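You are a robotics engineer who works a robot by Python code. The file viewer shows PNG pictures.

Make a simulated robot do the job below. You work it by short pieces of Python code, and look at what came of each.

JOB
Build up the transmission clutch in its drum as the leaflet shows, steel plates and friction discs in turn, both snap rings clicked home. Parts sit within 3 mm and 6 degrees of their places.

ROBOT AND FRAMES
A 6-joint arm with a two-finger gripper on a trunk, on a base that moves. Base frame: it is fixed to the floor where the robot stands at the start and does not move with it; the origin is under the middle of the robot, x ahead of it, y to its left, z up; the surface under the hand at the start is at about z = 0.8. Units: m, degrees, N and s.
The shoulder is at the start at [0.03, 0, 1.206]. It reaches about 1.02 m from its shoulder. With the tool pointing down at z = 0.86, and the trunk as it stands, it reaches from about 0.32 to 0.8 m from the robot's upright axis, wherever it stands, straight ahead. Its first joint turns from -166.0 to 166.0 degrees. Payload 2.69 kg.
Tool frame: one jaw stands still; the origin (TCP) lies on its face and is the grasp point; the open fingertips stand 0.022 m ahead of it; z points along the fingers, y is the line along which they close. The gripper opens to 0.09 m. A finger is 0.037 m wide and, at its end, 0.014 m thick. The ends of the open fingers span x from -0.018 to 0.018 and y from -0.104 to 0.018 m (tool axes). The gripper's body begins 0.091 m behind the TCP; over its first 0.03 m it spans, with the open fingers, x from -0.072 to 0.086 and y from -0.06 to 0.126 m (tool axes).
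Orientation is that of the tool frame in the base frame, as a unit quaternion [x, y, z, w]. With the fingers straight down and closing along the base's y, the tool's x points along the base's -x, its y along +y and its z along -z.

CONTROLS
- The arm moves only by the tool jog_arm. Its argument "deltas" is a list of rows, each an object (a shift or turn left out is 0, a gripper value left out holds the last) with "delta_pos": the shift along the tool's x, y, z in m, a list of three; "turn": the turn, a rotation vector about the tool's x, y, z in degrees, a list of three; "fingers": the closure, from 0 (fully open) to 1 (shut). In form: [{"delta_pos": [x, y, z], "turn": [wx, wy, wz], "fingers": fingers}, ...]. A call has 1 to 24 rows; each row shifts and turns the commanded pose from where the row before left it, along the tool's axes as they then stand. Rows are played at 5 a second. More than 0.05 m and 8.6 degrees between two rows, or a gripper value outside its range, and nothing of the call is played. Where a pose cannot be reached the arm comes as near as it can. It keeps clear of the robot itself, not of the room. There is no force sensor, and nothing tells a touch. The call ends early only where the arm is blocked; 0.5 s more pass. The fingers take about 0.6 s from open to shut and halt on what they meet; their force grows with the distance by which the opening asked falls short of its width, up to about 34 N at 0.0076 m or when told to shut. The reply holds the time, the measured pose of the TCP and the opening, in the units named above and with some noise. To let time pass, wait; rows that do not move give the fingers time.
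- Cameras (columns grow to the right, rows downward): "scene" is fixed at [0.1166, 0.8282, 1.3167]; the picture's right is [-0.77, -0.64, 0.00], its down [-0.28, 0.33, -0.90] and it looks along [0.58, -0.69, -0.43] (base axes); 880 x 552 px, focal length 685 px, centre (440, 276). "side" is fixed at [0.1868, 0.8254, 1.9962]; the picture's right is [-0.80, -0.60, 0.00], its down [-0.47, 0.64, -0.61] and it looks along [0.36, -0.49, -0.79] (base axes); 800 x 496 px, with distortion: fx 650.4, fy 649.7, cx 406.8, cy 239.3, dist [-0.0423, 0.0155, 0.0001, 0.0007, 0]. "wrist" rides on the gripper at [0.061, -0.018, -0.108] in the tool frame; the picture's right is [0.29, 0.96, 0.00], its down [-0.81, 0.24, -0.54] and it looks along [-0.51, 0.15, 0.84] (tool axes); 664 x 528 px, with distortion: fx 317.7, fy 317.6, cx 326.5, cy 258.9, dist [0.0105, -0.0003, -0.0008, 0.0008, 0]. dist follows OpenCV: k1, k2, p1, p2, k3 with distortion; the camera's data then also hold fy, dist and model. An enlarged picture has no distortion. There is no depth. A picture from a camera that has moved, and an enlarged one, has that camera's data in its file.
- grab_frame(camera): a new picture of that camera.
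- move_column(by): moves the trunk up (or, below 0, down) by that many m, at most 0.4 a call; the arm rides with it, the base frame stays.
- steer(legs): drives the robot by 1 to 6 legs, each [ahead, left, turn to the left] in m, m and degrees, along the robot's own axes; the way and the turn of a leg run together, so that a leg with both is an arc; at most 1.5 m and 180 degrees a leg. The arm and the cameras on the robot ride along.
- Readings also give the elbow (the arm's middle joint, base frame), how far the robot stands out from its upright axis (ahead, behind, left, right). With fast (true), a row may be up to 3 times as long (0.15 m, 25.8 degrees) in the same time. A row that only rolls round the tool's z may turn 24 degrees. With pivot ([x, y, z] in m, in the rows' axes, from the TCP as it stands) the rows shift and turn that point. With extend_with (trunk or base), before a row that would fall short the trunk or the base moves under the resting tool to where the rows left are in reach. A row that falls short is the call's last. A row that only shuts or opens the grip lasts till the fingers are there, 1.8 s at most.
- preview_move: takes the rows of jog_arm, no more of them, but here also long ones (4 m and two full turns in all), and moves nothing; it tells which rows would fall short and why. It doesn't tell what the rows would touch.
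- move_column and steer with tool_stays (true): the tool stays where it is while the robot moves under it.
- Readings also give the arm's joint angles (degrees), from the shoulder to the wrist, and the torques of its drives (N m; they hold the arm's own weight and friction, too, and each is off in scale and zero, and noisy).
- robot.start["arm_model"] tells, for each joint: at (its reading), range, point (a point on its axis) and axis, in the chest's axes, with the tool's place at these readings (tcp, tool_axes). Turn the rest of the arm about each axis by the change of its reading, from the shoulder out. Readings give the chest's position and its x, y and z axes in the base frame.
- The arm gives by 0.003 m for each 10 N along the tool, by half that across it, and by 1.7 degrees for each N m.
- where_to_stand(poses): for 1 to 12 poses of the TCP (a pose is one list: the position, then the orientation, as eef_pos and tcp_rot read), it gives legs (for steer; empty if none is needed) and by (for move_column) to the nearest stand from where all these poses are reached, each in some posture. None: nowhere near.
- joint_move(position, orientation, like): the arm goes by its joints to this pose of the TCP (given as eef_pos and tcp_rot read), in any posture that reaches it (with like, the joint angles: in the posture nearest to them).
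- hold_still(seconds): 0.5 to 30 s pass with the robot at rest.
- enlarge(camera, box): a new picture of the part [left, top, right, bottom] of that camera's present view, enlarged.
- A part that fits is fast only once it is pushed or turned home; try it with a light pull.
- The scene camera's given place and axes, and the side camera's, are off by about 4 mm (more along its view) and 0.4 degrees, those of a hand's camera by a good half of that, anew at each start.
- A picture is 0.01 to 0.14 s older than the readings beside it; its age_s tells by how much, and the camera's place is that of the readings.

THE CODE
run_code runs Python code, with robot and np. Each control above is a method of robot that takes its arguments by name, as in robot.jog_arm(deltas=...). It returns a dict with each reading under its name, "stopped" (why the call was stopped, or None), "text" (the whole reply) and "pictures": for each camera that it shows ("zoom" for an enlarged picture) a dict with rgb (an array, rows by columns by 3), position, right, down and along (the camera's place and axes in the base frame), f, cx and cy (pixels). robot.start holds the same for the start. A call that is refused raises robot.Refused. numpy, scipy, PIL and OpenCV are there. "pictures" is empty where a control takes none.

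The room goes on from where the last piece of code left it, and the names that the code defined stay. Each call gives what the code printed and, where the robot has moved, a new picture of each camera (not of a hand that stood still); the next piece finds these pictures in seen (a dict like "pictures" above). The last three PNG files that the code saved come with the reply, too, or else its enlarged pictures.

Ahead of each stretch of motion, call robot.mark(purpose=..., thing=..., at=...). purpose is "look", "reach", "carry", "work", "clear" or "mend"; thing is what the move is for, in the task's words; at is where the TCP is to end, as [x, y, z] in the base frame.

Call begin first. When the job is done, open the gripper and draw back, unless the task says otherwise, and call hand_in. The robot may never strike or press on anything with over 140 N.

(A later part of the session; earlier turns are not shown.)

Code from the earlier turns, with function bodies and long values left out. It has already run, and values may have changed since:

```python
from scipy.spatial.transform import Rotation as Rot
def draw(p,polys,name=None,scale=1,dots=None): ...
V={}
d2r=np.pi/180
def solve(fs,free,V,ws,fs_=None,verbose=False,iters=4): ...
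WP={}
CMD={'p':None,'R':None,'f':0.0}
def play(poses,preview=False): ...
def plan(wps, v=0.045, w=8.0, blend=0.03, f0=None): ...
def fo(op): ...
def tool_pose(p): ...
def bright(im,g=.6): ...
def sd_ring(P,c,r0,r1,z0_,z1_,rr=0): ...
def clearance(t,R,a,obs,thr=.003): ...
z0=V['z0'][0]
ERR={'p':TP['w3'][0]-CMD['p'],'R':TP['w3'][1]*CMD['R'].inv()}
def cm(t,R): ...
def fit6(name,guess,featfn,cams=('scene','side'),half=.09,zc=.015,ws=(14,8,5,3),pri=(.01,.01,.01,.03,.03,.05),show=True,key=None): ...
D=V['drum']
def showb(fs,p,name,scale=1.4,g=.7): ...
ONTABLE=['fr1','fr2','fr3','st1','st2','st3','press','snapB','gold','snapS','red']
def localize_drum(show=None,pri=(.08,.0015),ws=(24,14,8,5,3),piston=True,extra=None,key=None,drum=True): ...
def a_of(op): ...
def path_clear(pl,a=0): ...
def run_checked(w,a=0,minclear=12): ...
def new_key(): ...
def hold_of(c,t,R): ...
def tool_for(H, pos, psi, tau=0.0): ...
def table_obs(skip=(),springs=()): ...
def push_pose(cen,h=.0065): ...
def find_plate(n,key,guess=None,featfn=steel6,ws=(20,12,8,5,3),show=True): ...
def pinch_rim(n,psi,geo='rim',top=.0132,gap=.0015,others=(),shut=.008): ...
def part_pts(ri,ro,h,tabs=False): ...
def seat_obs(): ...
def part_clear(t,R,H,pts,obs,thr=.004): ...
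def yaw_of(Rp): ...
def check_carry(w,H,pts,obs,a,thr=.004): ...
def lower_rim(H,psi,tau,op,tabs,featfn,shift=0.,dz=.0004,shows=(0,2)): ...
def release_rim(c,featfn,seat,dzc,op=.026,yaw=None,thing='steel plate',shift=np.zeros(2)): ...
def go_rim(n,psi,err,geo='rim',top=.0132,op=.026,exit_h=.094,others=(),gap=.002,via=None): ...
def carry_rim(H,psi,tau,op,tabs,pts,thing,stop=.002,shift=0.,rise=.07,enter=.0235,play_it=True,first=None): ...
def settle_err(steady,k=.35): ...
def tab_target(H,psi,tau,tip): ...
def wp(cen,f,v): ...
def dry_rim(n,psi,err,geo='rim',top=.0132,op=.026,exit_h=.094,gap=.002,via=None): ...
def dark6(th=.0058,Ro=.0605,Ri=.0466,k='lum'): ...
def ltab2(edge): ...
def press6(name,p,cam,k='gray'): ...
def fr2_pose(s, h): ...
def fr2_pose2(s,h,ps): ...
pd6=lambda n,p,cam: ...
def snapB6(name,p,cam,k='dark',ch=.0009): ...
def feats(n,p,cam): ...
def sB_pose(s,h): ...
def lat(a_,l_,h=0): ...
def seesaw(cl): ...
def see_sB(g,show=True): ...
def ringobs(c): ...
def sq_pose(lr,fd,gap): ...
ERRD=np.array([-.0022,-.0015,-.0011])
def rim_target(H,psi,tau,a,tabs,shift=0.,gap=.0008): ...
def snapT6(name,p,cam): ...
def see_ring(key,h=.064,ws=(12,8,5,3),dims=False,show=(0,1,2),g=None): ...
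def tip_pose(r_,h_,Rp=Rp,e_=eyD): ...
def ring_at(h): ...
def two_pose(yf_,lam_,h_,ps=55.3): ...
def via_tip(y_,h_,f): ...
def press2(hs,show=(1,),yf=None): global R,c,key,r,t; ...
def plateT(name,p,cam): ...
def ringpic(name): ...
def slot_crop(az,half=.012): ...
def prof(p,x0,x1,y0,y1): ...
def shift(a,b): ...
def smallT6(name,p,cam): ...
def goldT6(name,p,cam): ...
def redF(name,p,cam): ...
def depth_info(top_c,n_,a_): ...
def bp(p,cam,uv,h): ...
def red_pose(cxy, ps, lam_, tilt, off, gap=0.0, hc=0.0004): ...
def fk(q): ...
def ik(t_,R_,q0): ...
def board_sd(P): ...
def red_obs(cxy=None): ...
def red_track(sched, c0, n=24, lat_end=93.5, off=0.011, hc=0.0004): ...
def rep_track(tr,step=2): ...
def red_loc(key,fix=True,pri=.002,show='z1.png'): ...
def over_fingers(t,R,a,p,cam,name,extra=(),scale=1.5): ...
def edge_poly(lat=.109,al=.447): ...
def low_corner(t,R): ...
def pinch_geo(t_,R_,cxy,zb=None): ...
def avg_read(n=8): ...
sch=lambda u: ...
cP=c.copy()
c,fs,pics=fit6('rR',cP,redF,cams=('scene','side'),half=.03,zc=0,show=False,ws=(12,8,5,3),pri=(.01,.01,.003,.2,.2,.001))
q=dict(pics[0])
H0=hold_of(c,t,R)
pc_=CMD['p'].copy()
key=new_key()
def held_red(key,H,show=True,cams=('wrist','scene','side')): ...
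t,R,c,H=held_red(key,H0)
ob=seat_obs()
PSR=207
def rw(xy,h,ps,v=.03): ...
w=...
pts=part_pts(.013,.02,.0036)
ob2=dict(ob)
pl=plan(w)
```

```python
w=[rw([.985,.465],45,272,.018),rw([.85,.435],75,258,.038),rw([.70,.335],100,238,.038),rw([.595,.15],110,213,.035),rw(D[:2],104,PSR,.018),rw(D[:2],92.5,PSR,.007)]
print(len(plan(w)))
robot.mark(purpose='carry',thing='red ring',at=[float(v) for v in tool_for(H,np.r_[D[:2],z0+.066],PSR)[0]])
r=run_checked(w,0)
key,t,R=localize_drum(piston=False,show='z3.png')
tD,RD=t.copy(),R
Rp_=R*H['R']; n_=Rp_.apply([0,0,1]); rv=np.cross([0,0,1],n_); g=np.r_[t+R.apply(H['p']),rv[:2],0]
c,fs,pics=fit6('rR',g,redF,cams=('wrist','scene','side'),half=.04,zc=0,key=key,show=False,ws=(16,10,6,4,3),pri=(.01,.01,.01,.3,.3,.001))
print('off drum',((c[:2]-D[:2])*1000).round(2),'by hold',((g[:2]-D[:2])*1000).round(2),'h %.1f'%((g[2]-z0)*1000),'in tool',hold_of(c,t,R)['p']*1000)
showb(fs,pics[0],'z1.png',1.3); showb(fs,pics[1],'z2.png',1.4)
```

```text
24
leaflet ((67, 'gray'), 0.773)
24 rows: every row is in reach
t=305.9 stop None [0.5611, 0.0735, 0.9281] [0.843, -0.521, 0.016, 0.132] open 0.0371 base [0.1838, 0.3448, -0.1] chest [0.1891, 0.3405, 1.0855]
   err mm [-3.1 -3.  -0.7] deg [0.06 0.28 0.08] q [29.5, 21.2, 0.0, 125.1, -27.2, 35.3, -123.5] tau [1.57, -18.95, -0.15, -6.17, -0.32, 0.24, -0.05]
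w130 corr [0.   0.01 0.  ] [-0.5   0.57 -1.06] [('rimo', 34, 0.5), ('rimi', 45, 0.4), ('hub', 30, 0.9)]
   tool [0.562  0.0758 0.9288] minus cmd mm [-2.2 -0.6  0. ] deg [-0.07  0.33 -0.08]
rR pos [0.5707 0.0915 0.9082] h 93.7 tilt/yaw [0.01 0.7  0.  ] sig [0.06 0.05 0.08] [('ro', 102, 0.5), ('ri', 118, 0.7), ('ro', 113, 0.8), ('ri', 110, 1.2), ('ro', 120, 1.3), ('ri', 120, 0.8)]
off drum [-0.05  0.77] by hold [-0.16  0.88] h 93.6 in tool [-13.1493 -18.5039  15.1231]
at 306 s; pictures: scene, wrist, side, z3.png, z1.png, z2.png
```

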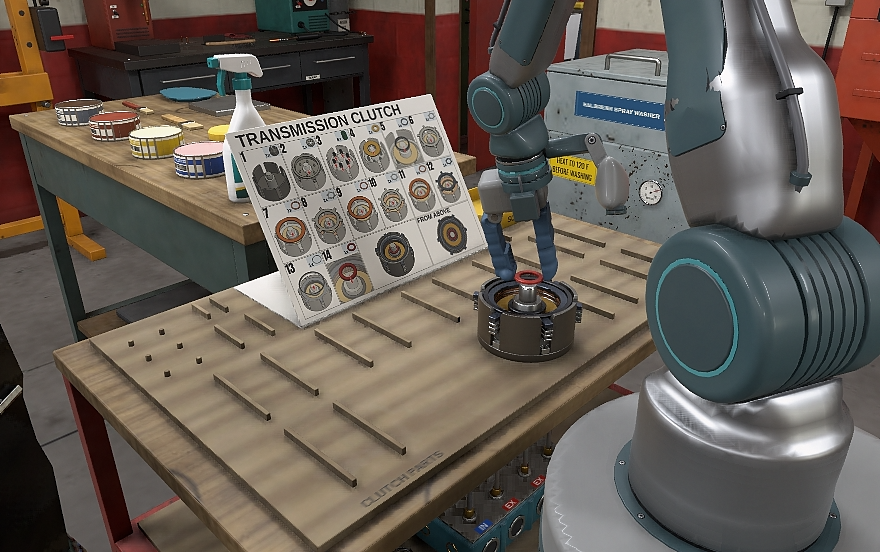

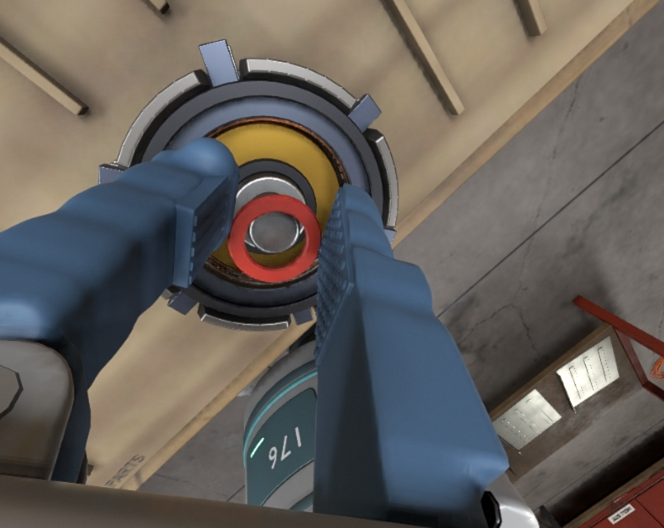

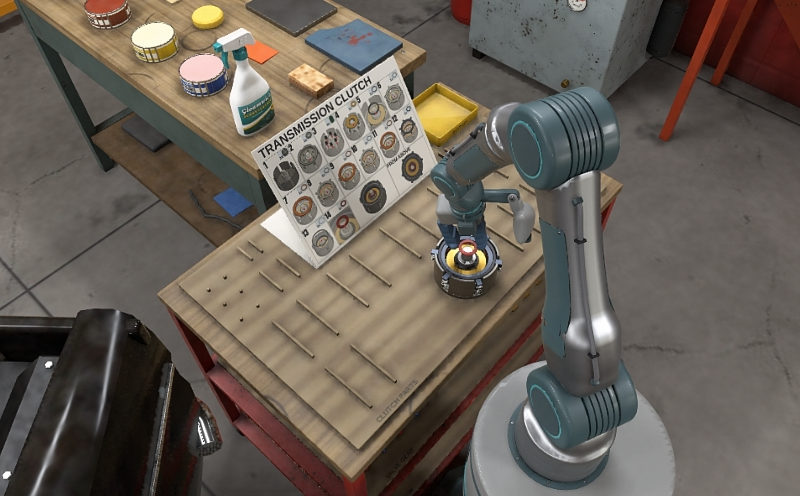

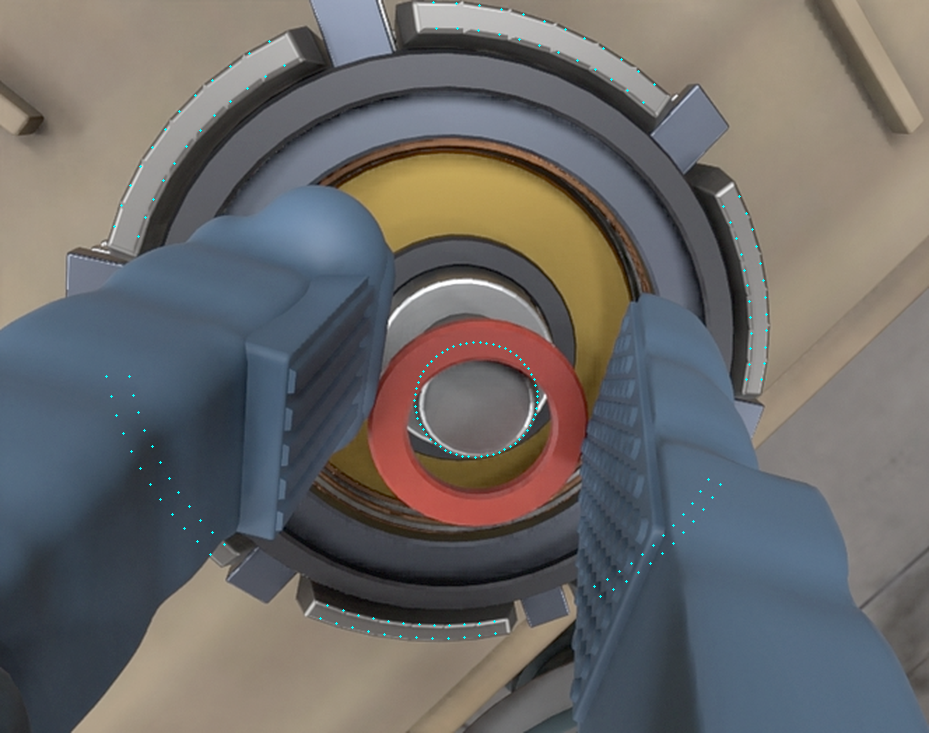

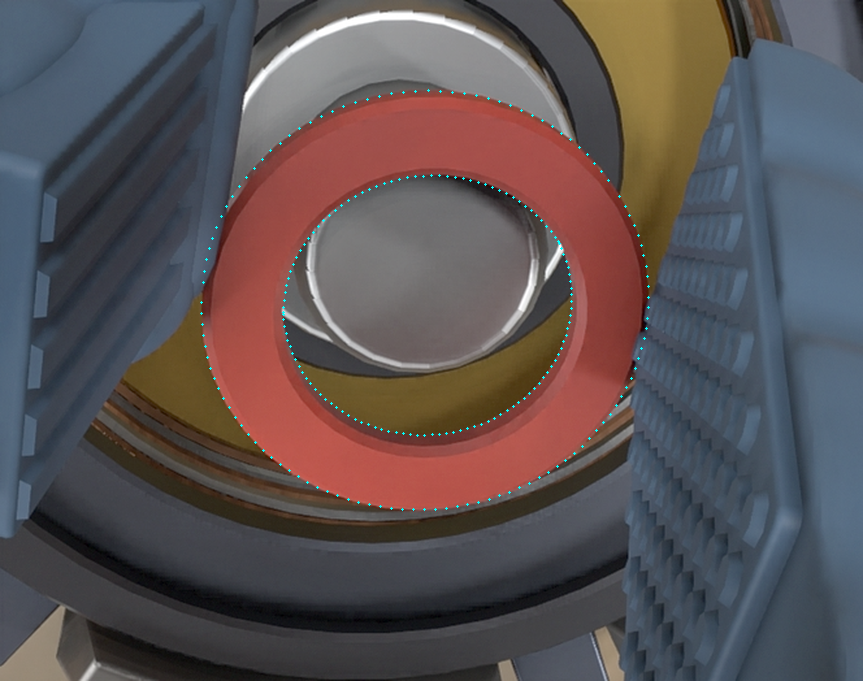

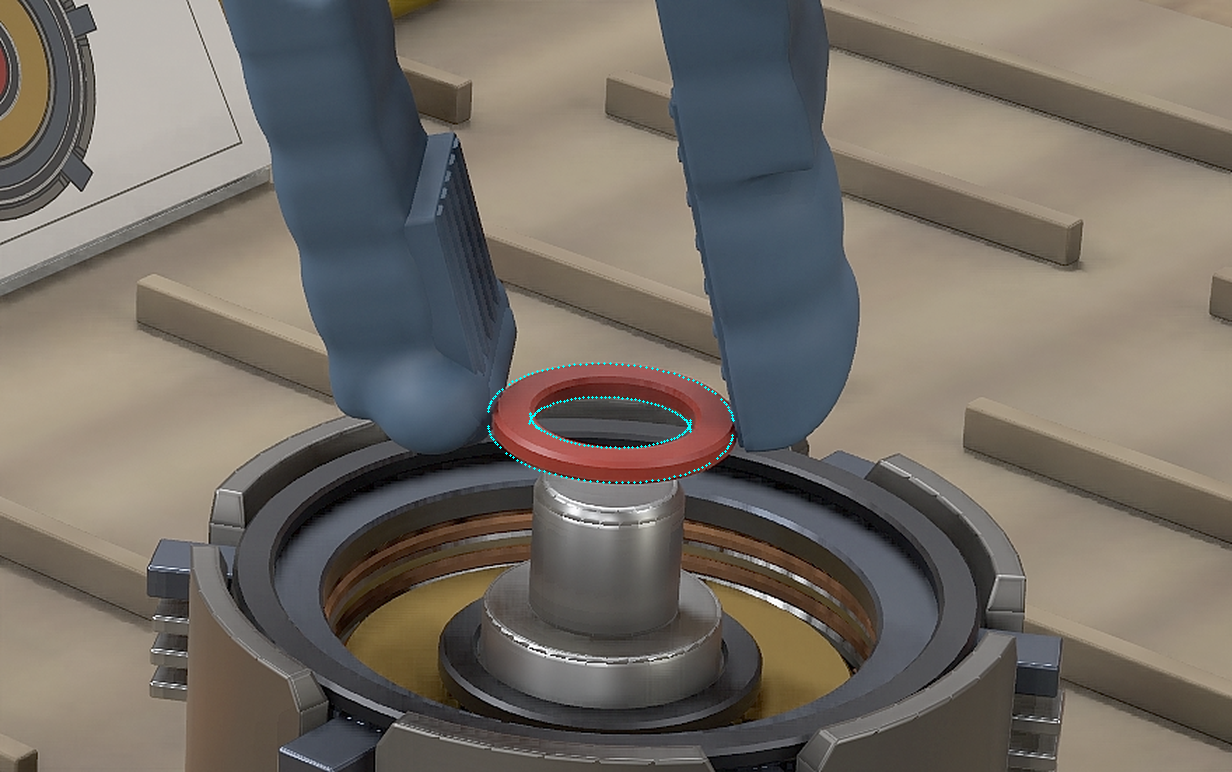

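```python
H=hold_of(c,t,R); settle_err(ERRD,.5); print(ERR['p']*1000)
w=[rw(D[:2],84.5,PSR,.004)]
r=run_checked(w,0)
def red_over(ws=(16,10,6,4,3)):
    key,t,R=localize_drum(piston=False); Rp_=R*H['R']; n_=Rp_.apply([0,0,1]); rv=np.cross([0,0,1],n_); g=np.r_[t+R.apply(H['p']),rv[:2],0]
    c,fs,pics=fit6('rR',g,redF,cams=('wrist','scene','side'),half=.04,zc=0,key=key,show=False,ws=ws,pri=(.01,.01,.01,.3,.3,.001))
    print('off drum',((c[:2]-D[:2])*1000).round(2),'by hold',((g[:2]-D[:2])*1000).round(2),'h %.1f'%((g[2]-z0)*1000),'in tool',hold_of(c,t,R)['p']*1000)
    for i in range(3): showb(fs,pics[i],'z%d.png'%(i+1),1.3)
    return key,t,R,c
key,t,R,c=red_over()
```

```text
[-2.1933 -1.0637 -0.5314]
leaflet ((210, 'fingers'), 0.43)
4 rows: every row is in reach
t=306.8 stop None [0.5613, 0.0731, 0.9203] [0.842, -0.524, 0.02, 0.13] open 0.0371 base [0.1838, 0.3449, -0.1] chest [0.1892, 0.3404, 1.0855]
   err mm [-2.7 -3.1  0.3] deg [ 0.02  0.43 -0.02] q [29.7, 22.1, 0.0, 125.6, -27.9, 33.4, -122.5] tau [2.02, -19.83, -0.28, -5.74, -0.43, 0.07, -0.09]
w131 corr [-0. -0. -0.] [ 0.34  0.24 -0.79] [('rimo', 34, 0.5), ('rimi', 47, 0.4), ('hub', 23, 1.6)]
   tool [0.5627 0.0752 0.92  ] minus cmd mm [-1.2 -1.  -0.1] deg [0.12 0.26 0.17]
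rR pos [0.5718 0.0909 0.8999] h 85.4 tilt/yaw [-0.28 -0.67  0.  ] sig [0.05 0.05 0.06] [('ro', 102, 0.5), ('ri', 120, 0.2), ('ro', 114, 0.3), ('ri', 120, 0.3), ('ro', 105, 0.5), ('ri', 120, 0.5)]
off drum [1.02 0.16] by hold [0.91 0.17] h 85.0 in tool [-13.0333 -18.5419  14.8002]
at 307 s; pictures: scene, wrist, side, z1.png, z2.png, z3.png
```

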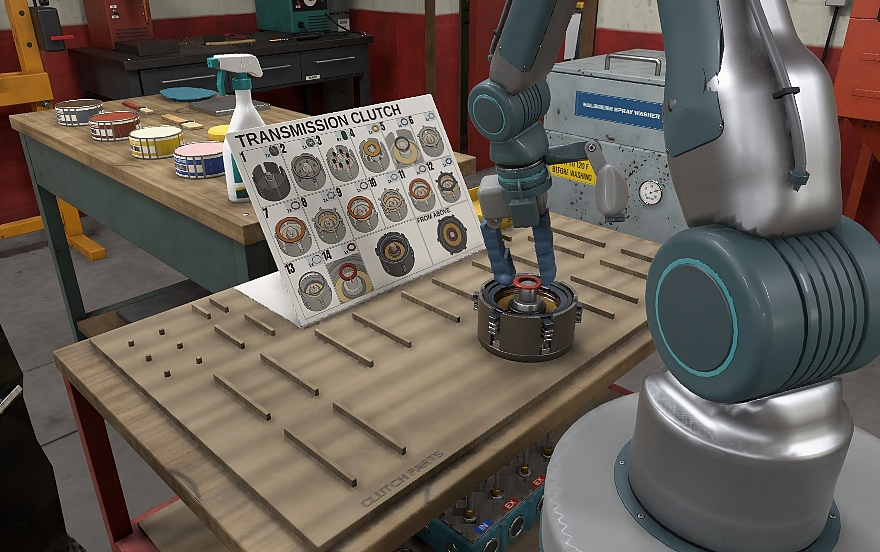

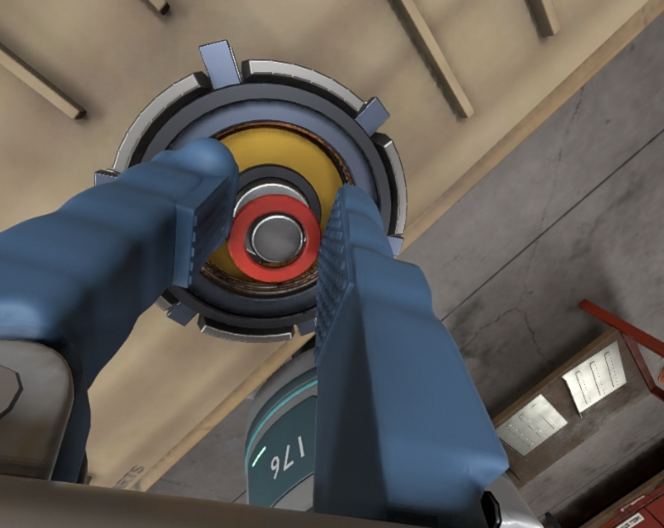

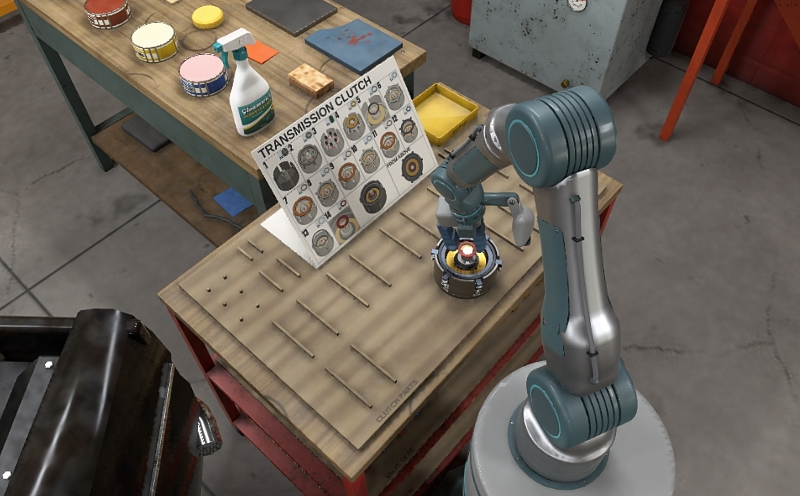

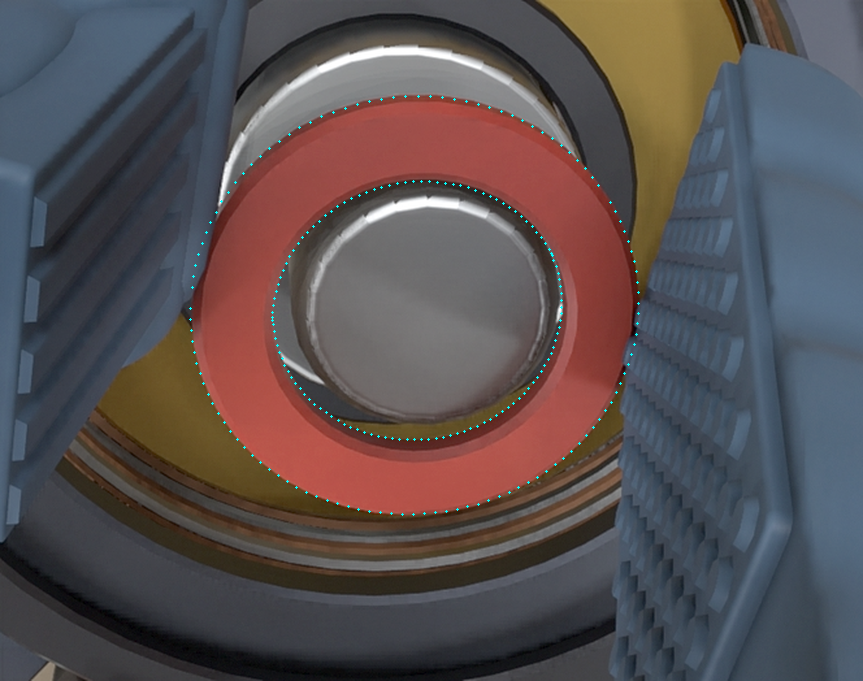

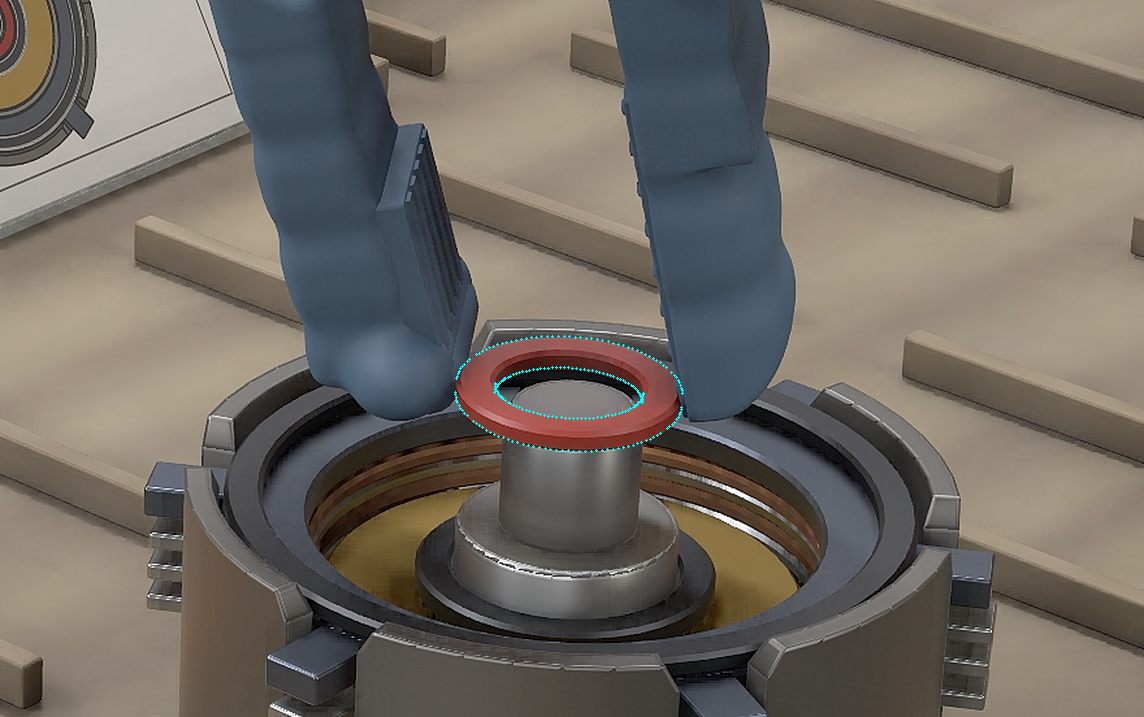

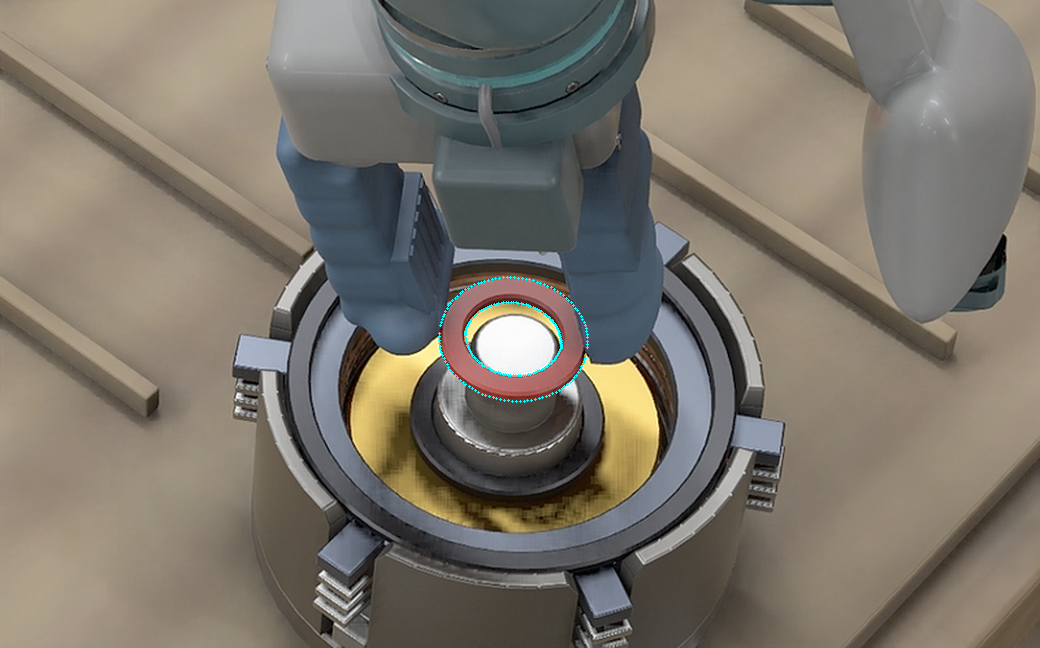

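```python
H=hold_of(c,t,R); H['R']=Rot.concatenate([H['R'],H0['R']*Rot.from_rotvec([0,0,(H0['R'].inv()*H['R']).as_rotvec()[2]])]).mean()
w=[rw(D[:2],84.3,PSR,.001),rw(D[:2],78,PSR,.003)]
print([((p_-CMD['p'])*1000).round(1) for p_,_,_ in plan(w)])
r=run_checked(w,0); key,t,R,c=red_over()
```

```text
[array([-0.3, -0. , -0.3]), array([-0.8, -0.1, -1.2]), array([-0.9, -0.1, -3.4]), array([-0.9, -0.1, -6.1]), array([-0.9, -0.1, -7.3])]
leaflet ((207, 'fingers'), 0.429)
5 rows: every row is in reach
t=308.1 stop None [0.5609, 0.0741, 0.9129] [0.841, -0.526, 0.019, 0.129] open 0.0371 base [0.1838, 0.3448, -0.1] chest [0.1891, 0.3404, 1.0855]
   err mm [-2.2 -1.9  0.2] deg [ 0.1  -0.04 -0.  ] q [29.7, 23.1, 0.0, 125.8, -28.6, 32.6, -121.3] tau [1.28, -19.71, -0.38, -5.43, -0.38, 0.06, -0.09]
w132 corr [-0.  0. -0.] [ 0.02 -0.08 -0.09] [('rimo', 33, 0.4), ('rimi', 48, 0.4), ('hub', 29, 0.6)]
   tool [0.5618 0.0755 0.9123] minus cmd mm [-1.2 -0.5 -0.4] deg [-0.07  0.01 -0.22]
rR pos [0.5711 0.091  0.8921] h 77.6 tilt/yaw [-0.43 -0.96 -0.  ] sig [0.07 0.06 0.09] [('ro', 84, 0.5), ('ri', 76, 1.2), ('ro', 115, 0.6), ('ri', 81, 0.4), ('ro', 113, 0.6), ('ri', 90, 1.3)]
off drum [0.32 0.27] by hold [0.2  0.33] h 77.6 in tool [-12.9485 -18.6394  14.8843]
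at 308 s; pictures: scene, wrist, side, z1.png, z2.png, z3.png
```

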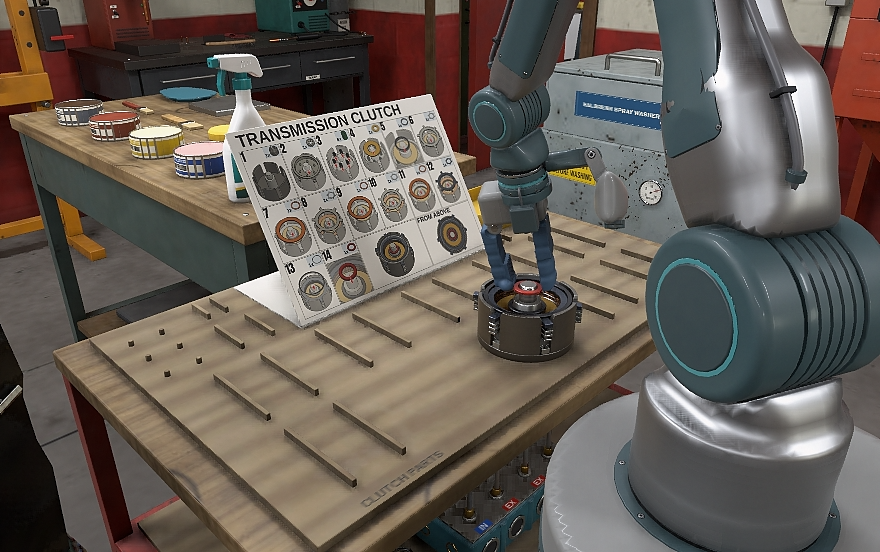

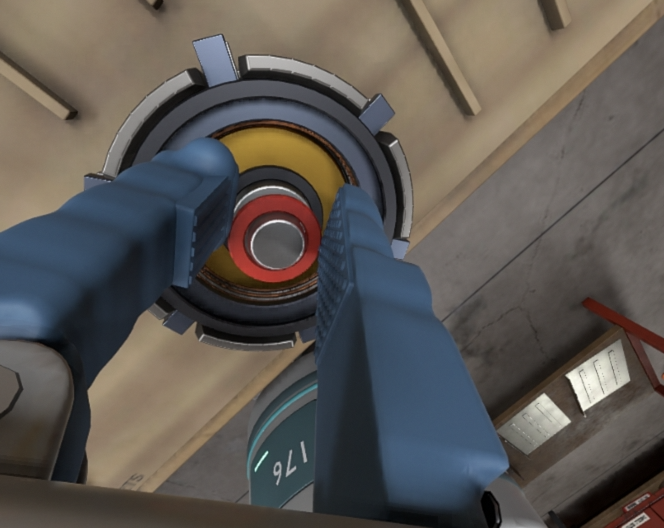

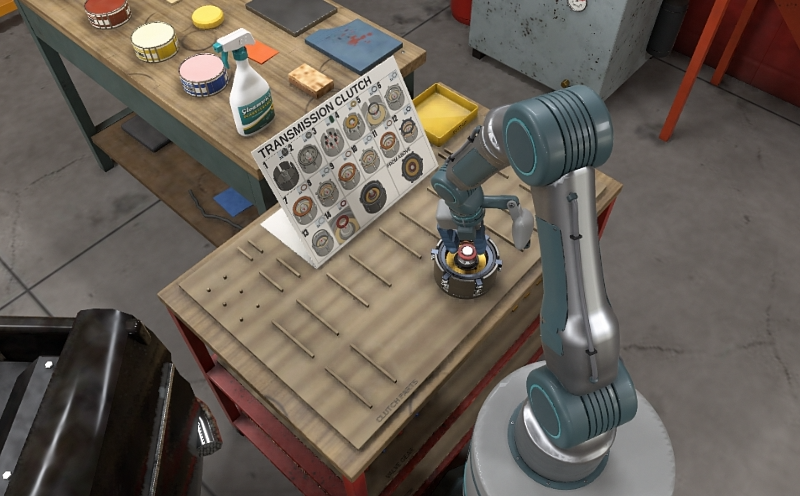

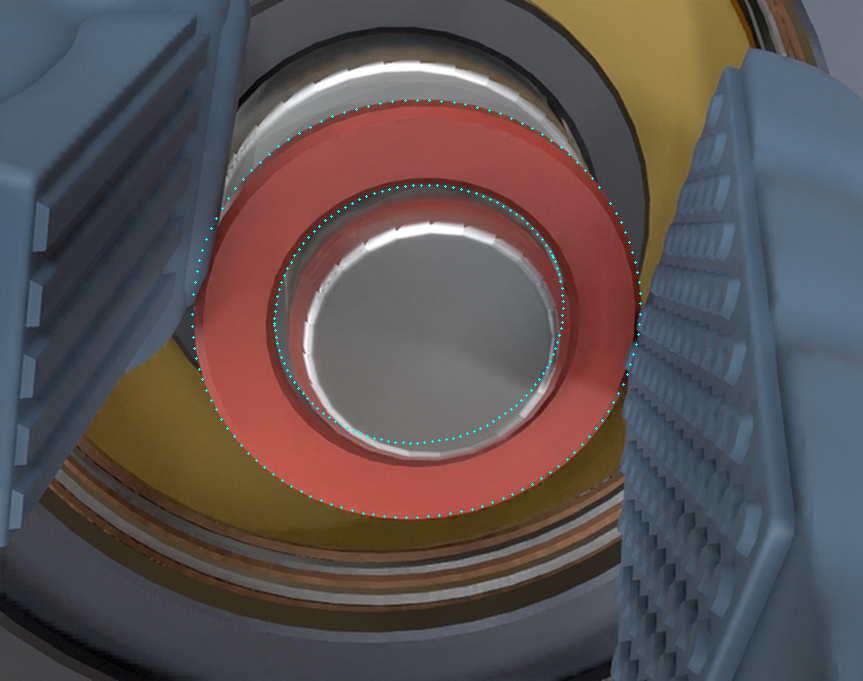

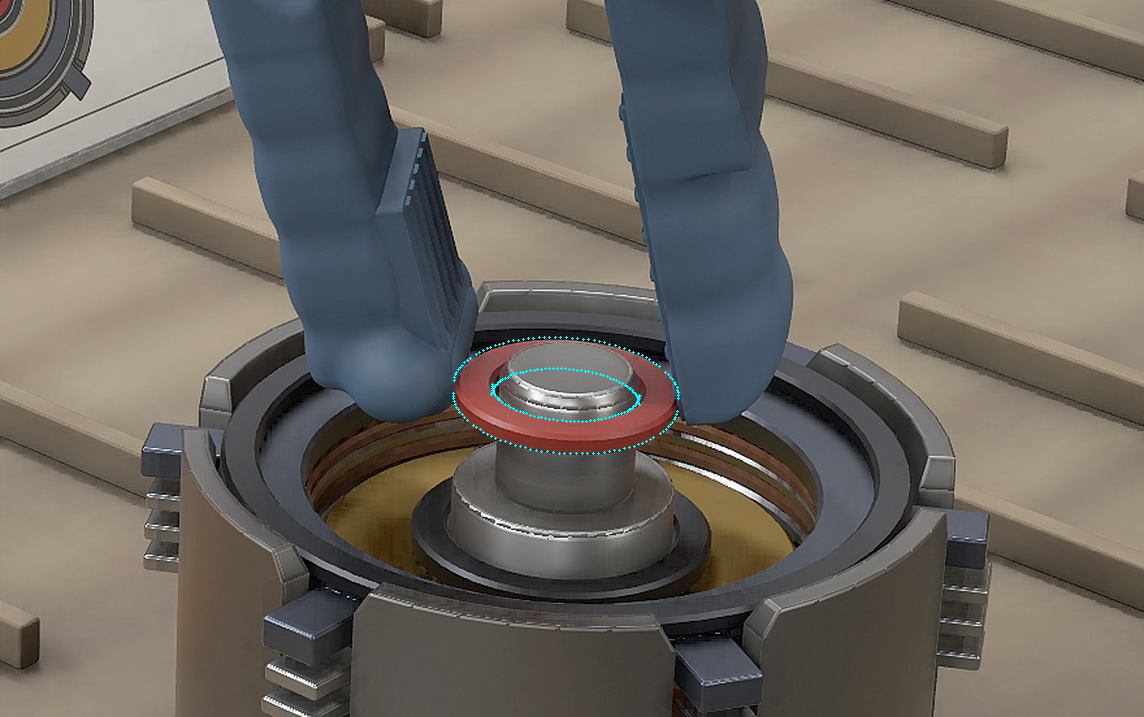

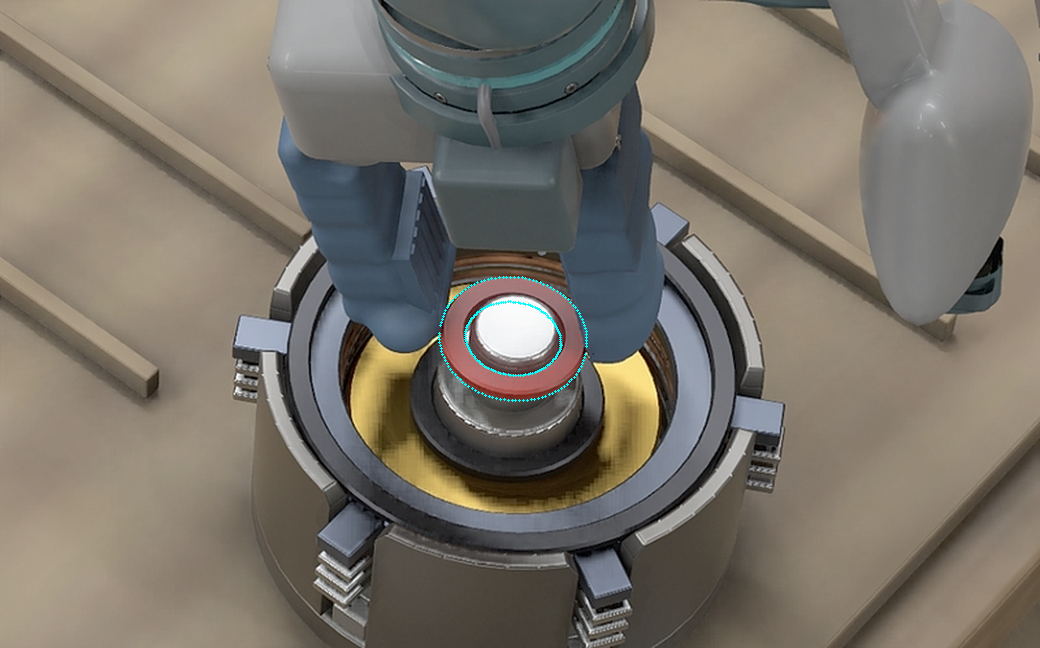

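```python
Hn=hold_of(c,t,R); H['p']=(H['p']+Hn['p'])/2
Rk=ERR['R']*CMD['R']; tgt=CMD['p']+np.r_[(D[:2]-c[:2])*.9,z0+.0655-c[2]]
for op in(.0371,.0405): print(op,clearance(tgt+ERR['p'],Rk,a_of(op),ob,.004))
w=[(tgt,CMD['R'],None,.004)]
r=run_checked(w,0); key,t,R,c=red_over()
print(clearance(t,R,a_of(.0405),ob,.004))
```

```text
0.0371 {'fpad-hub': 2.8, 'ttip-hub': 1.2, 'tbody-stack': 2.2, 'tbody-bigring': 3.2, 'tcap-hub': 2.9, 'tcap-stack': 3.8}
0.0405 {'fpad-hub': 2.8, 'ttip-hub': 3.7, 'tbody-stack': 0.8, 'tbody-bigring': 0.6, 'tcap-stack': 2.0}
leaflet ((204, 'fingers'), 0.428)
5 rows: every row is in reach
t=309.4 stop None [0.5605, 0.0741, 0.9] [0.841, -0.526, 0.019, 0.13] open 0.0371 base [0.1838, 0.3449, -0.1] chest [0.1892, 0.3404, 1.0855]
   err mm [-2.3 -1.7 -0.7] deg [ 0.    0.02 -0.  ] q [29.8, 24.6, 0.0, 126.1, -30.1, 31.0, -119.7] tau [2.14, -20.28, -0.06, -5.3, -0.37, 0.08, -0.06]
w133 corr [-0.01  0.   -0.  ] [-0.31 -0.53 -0.19] [('rimo', 33, 0.5), ('rimi', 49, 0.4), ('hub', 30, 0.7)]
   tool [0.5616 0.0752 0.9   ] minus cmd mm [-1.2 -0.6 -0.7] deg [ 0.06 -0.02  0.04]
rR pos [0.5707 0.0908 0.88  ] h 65.5 tilt/yaw [ 0.38 -0.96 -0.  ] sig [0.08 0.07 0.14] [('ro', 81, 0.2), ('ri', 64, 1.9), ('ro', 89, 0.4), ('ri', 76, 0.5), ('ro', 90, 0.3), ('ri', 80, 0.3)]
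off drum [-0.05  0.08] by hold [-0.01  0.05] h 65.3 in tool [-13.0009 -18.5325  14.6555]
{'fpad-hub': 2.6, 'ttip-hub': 3.7, 'tbody-stack': 0.6, 'tbody-bigring': 0.4, 'tcap-stack': 1.7}
at 309 s; pictures: scene, wrist, side, z1.png, z2.png, z3.png
```

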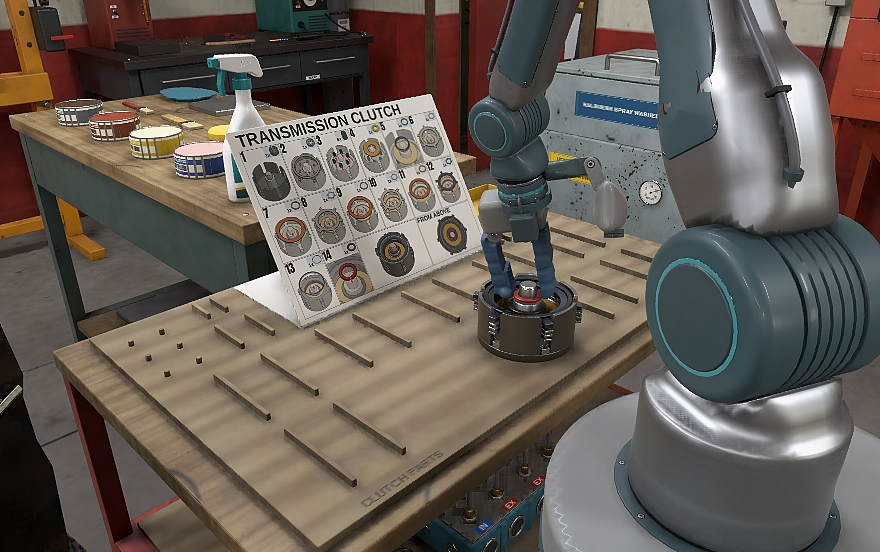

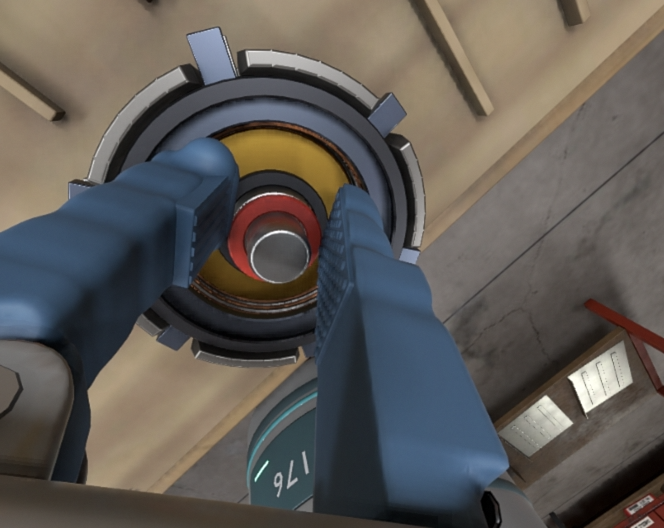

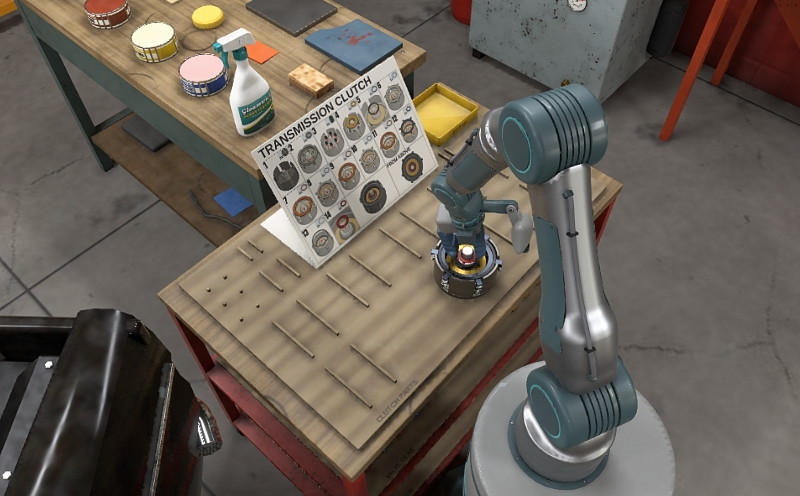

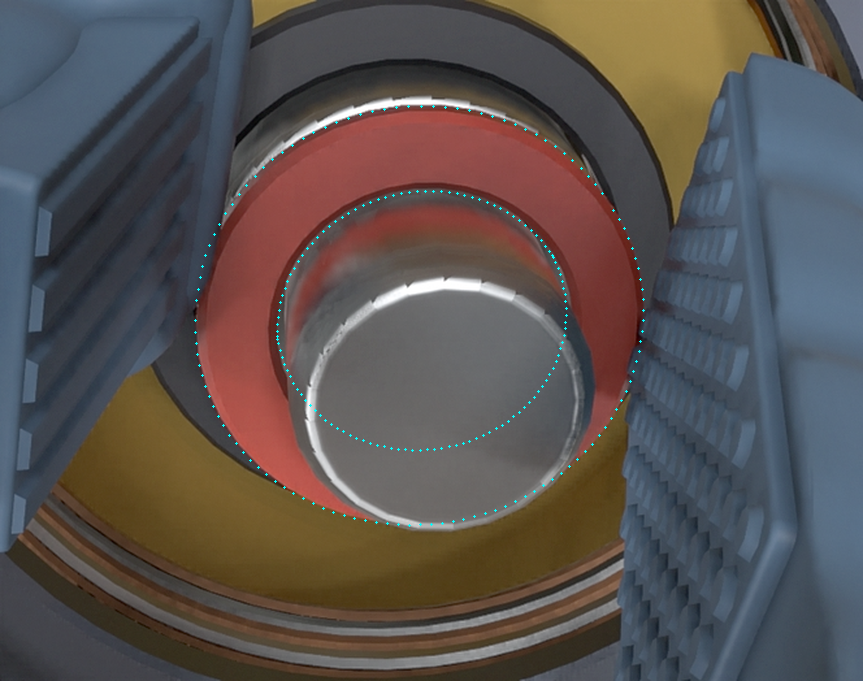

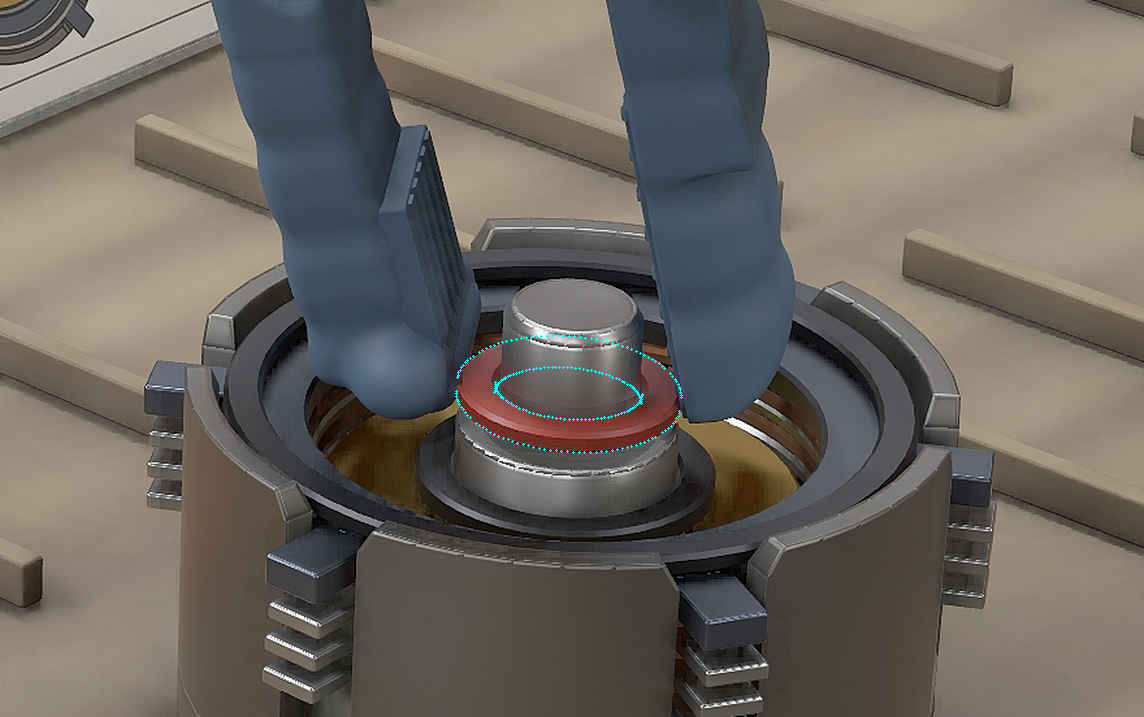

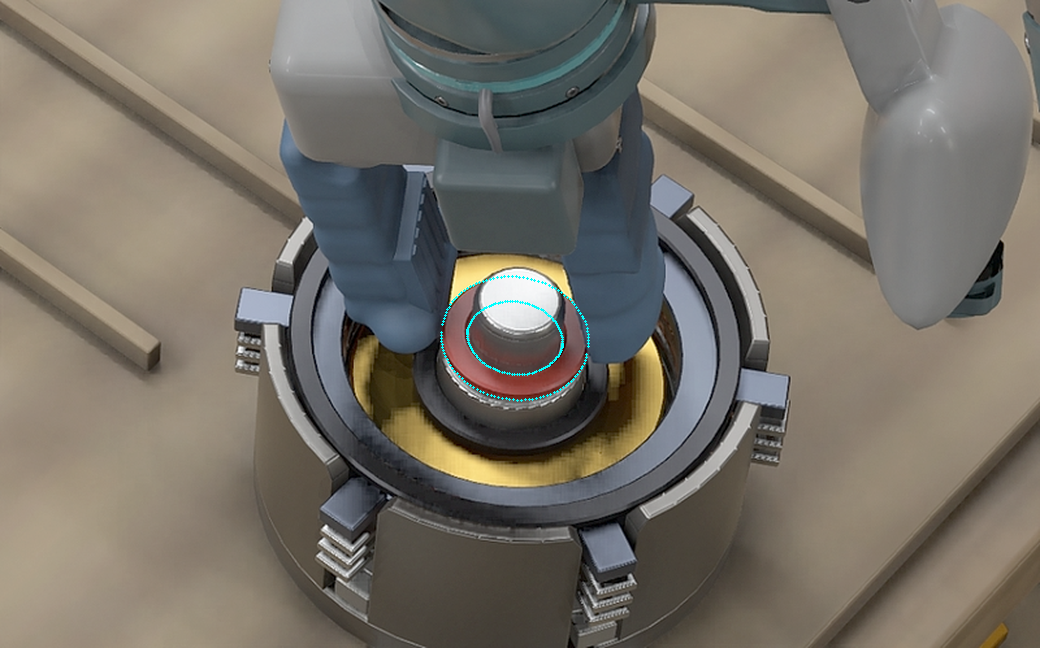

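```python
eyR=np.r_[np.cos(PSR*d2r),np.sin(PSR*d2r),0]
robot.mark(purpose='clear',thing='red ring',at=[float(v) for v in t+eyR*.0008])
r=play([(CMD['p'].copy(),CMD['R'],fo(.0404)),(CMD['p']+eyR*.0008,CMD['R'],None)])
def red_seat(key,cams=('wrist','scene','side')):
    oF=lambda n,p,cam:redF(n,p,cam)[:1]
    c,fs,pics=fit6('rR',np.r_[D[:2],z0+.0615,0,0,0],oF,cams=cams,half=.04,zc=0,key=key,show=False,ws=(16,10,6,4,3),pri=(.005,.005,.005,.2,.2,.001))
    print('off drum',((c[:2]-D[:2])*1000).round(2))
    for i in range(len(cams)): showb(fs,pics[i],'z%d.png'%(i+1),1.3)
    return c
key,t,R=localize_drum(piston=False); c=red_seat(key)
```

```text
t=310.0 stop None [0.5591, 0.0738, 0.8996] [0.841, -0.526, 0.019, 0.13] open 0.0404 base [0.1838, 0.3449, -0.1] chest [0.1891, 0.3404, 1.0856]
   err mm [-3.  -1.6 -1.1] deg [ 0.    0.02 -0.  ] q [29.9, 24.4, 0.0, 126.2, -29.9, 31.1, -119.9] tau [1.86, -20.12, -0.08, -5.51, -0.34, 0.24, -0.09]
w134 corr [-0.01  0.   -0.  ] [-0.37 -1.03 -0.24] [('rimo', 33, 0.5), ('rimi', 48, 0.3), ('hub', 30, 0.6)]
   tool [0.5603 0.0753 0.9008] minus cmd mm [-1.8 -0.1  0.1] deg [ 0.02  0.   -0.12]
rR pos [0.5704 0.0911 0.8768] h 62.3 tilt/yaw [-0.29 -0.64  0.  ] sig [0.08 0.08 0.14] [('ro', 96, 0.5), ('ro', 94, 0.4), ('ro', 96, 0.3)]
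off drum [-0.4   0.36]
at 310 s; pictures: scene, wrist, side, z1.png, z2.png, z3.png
```

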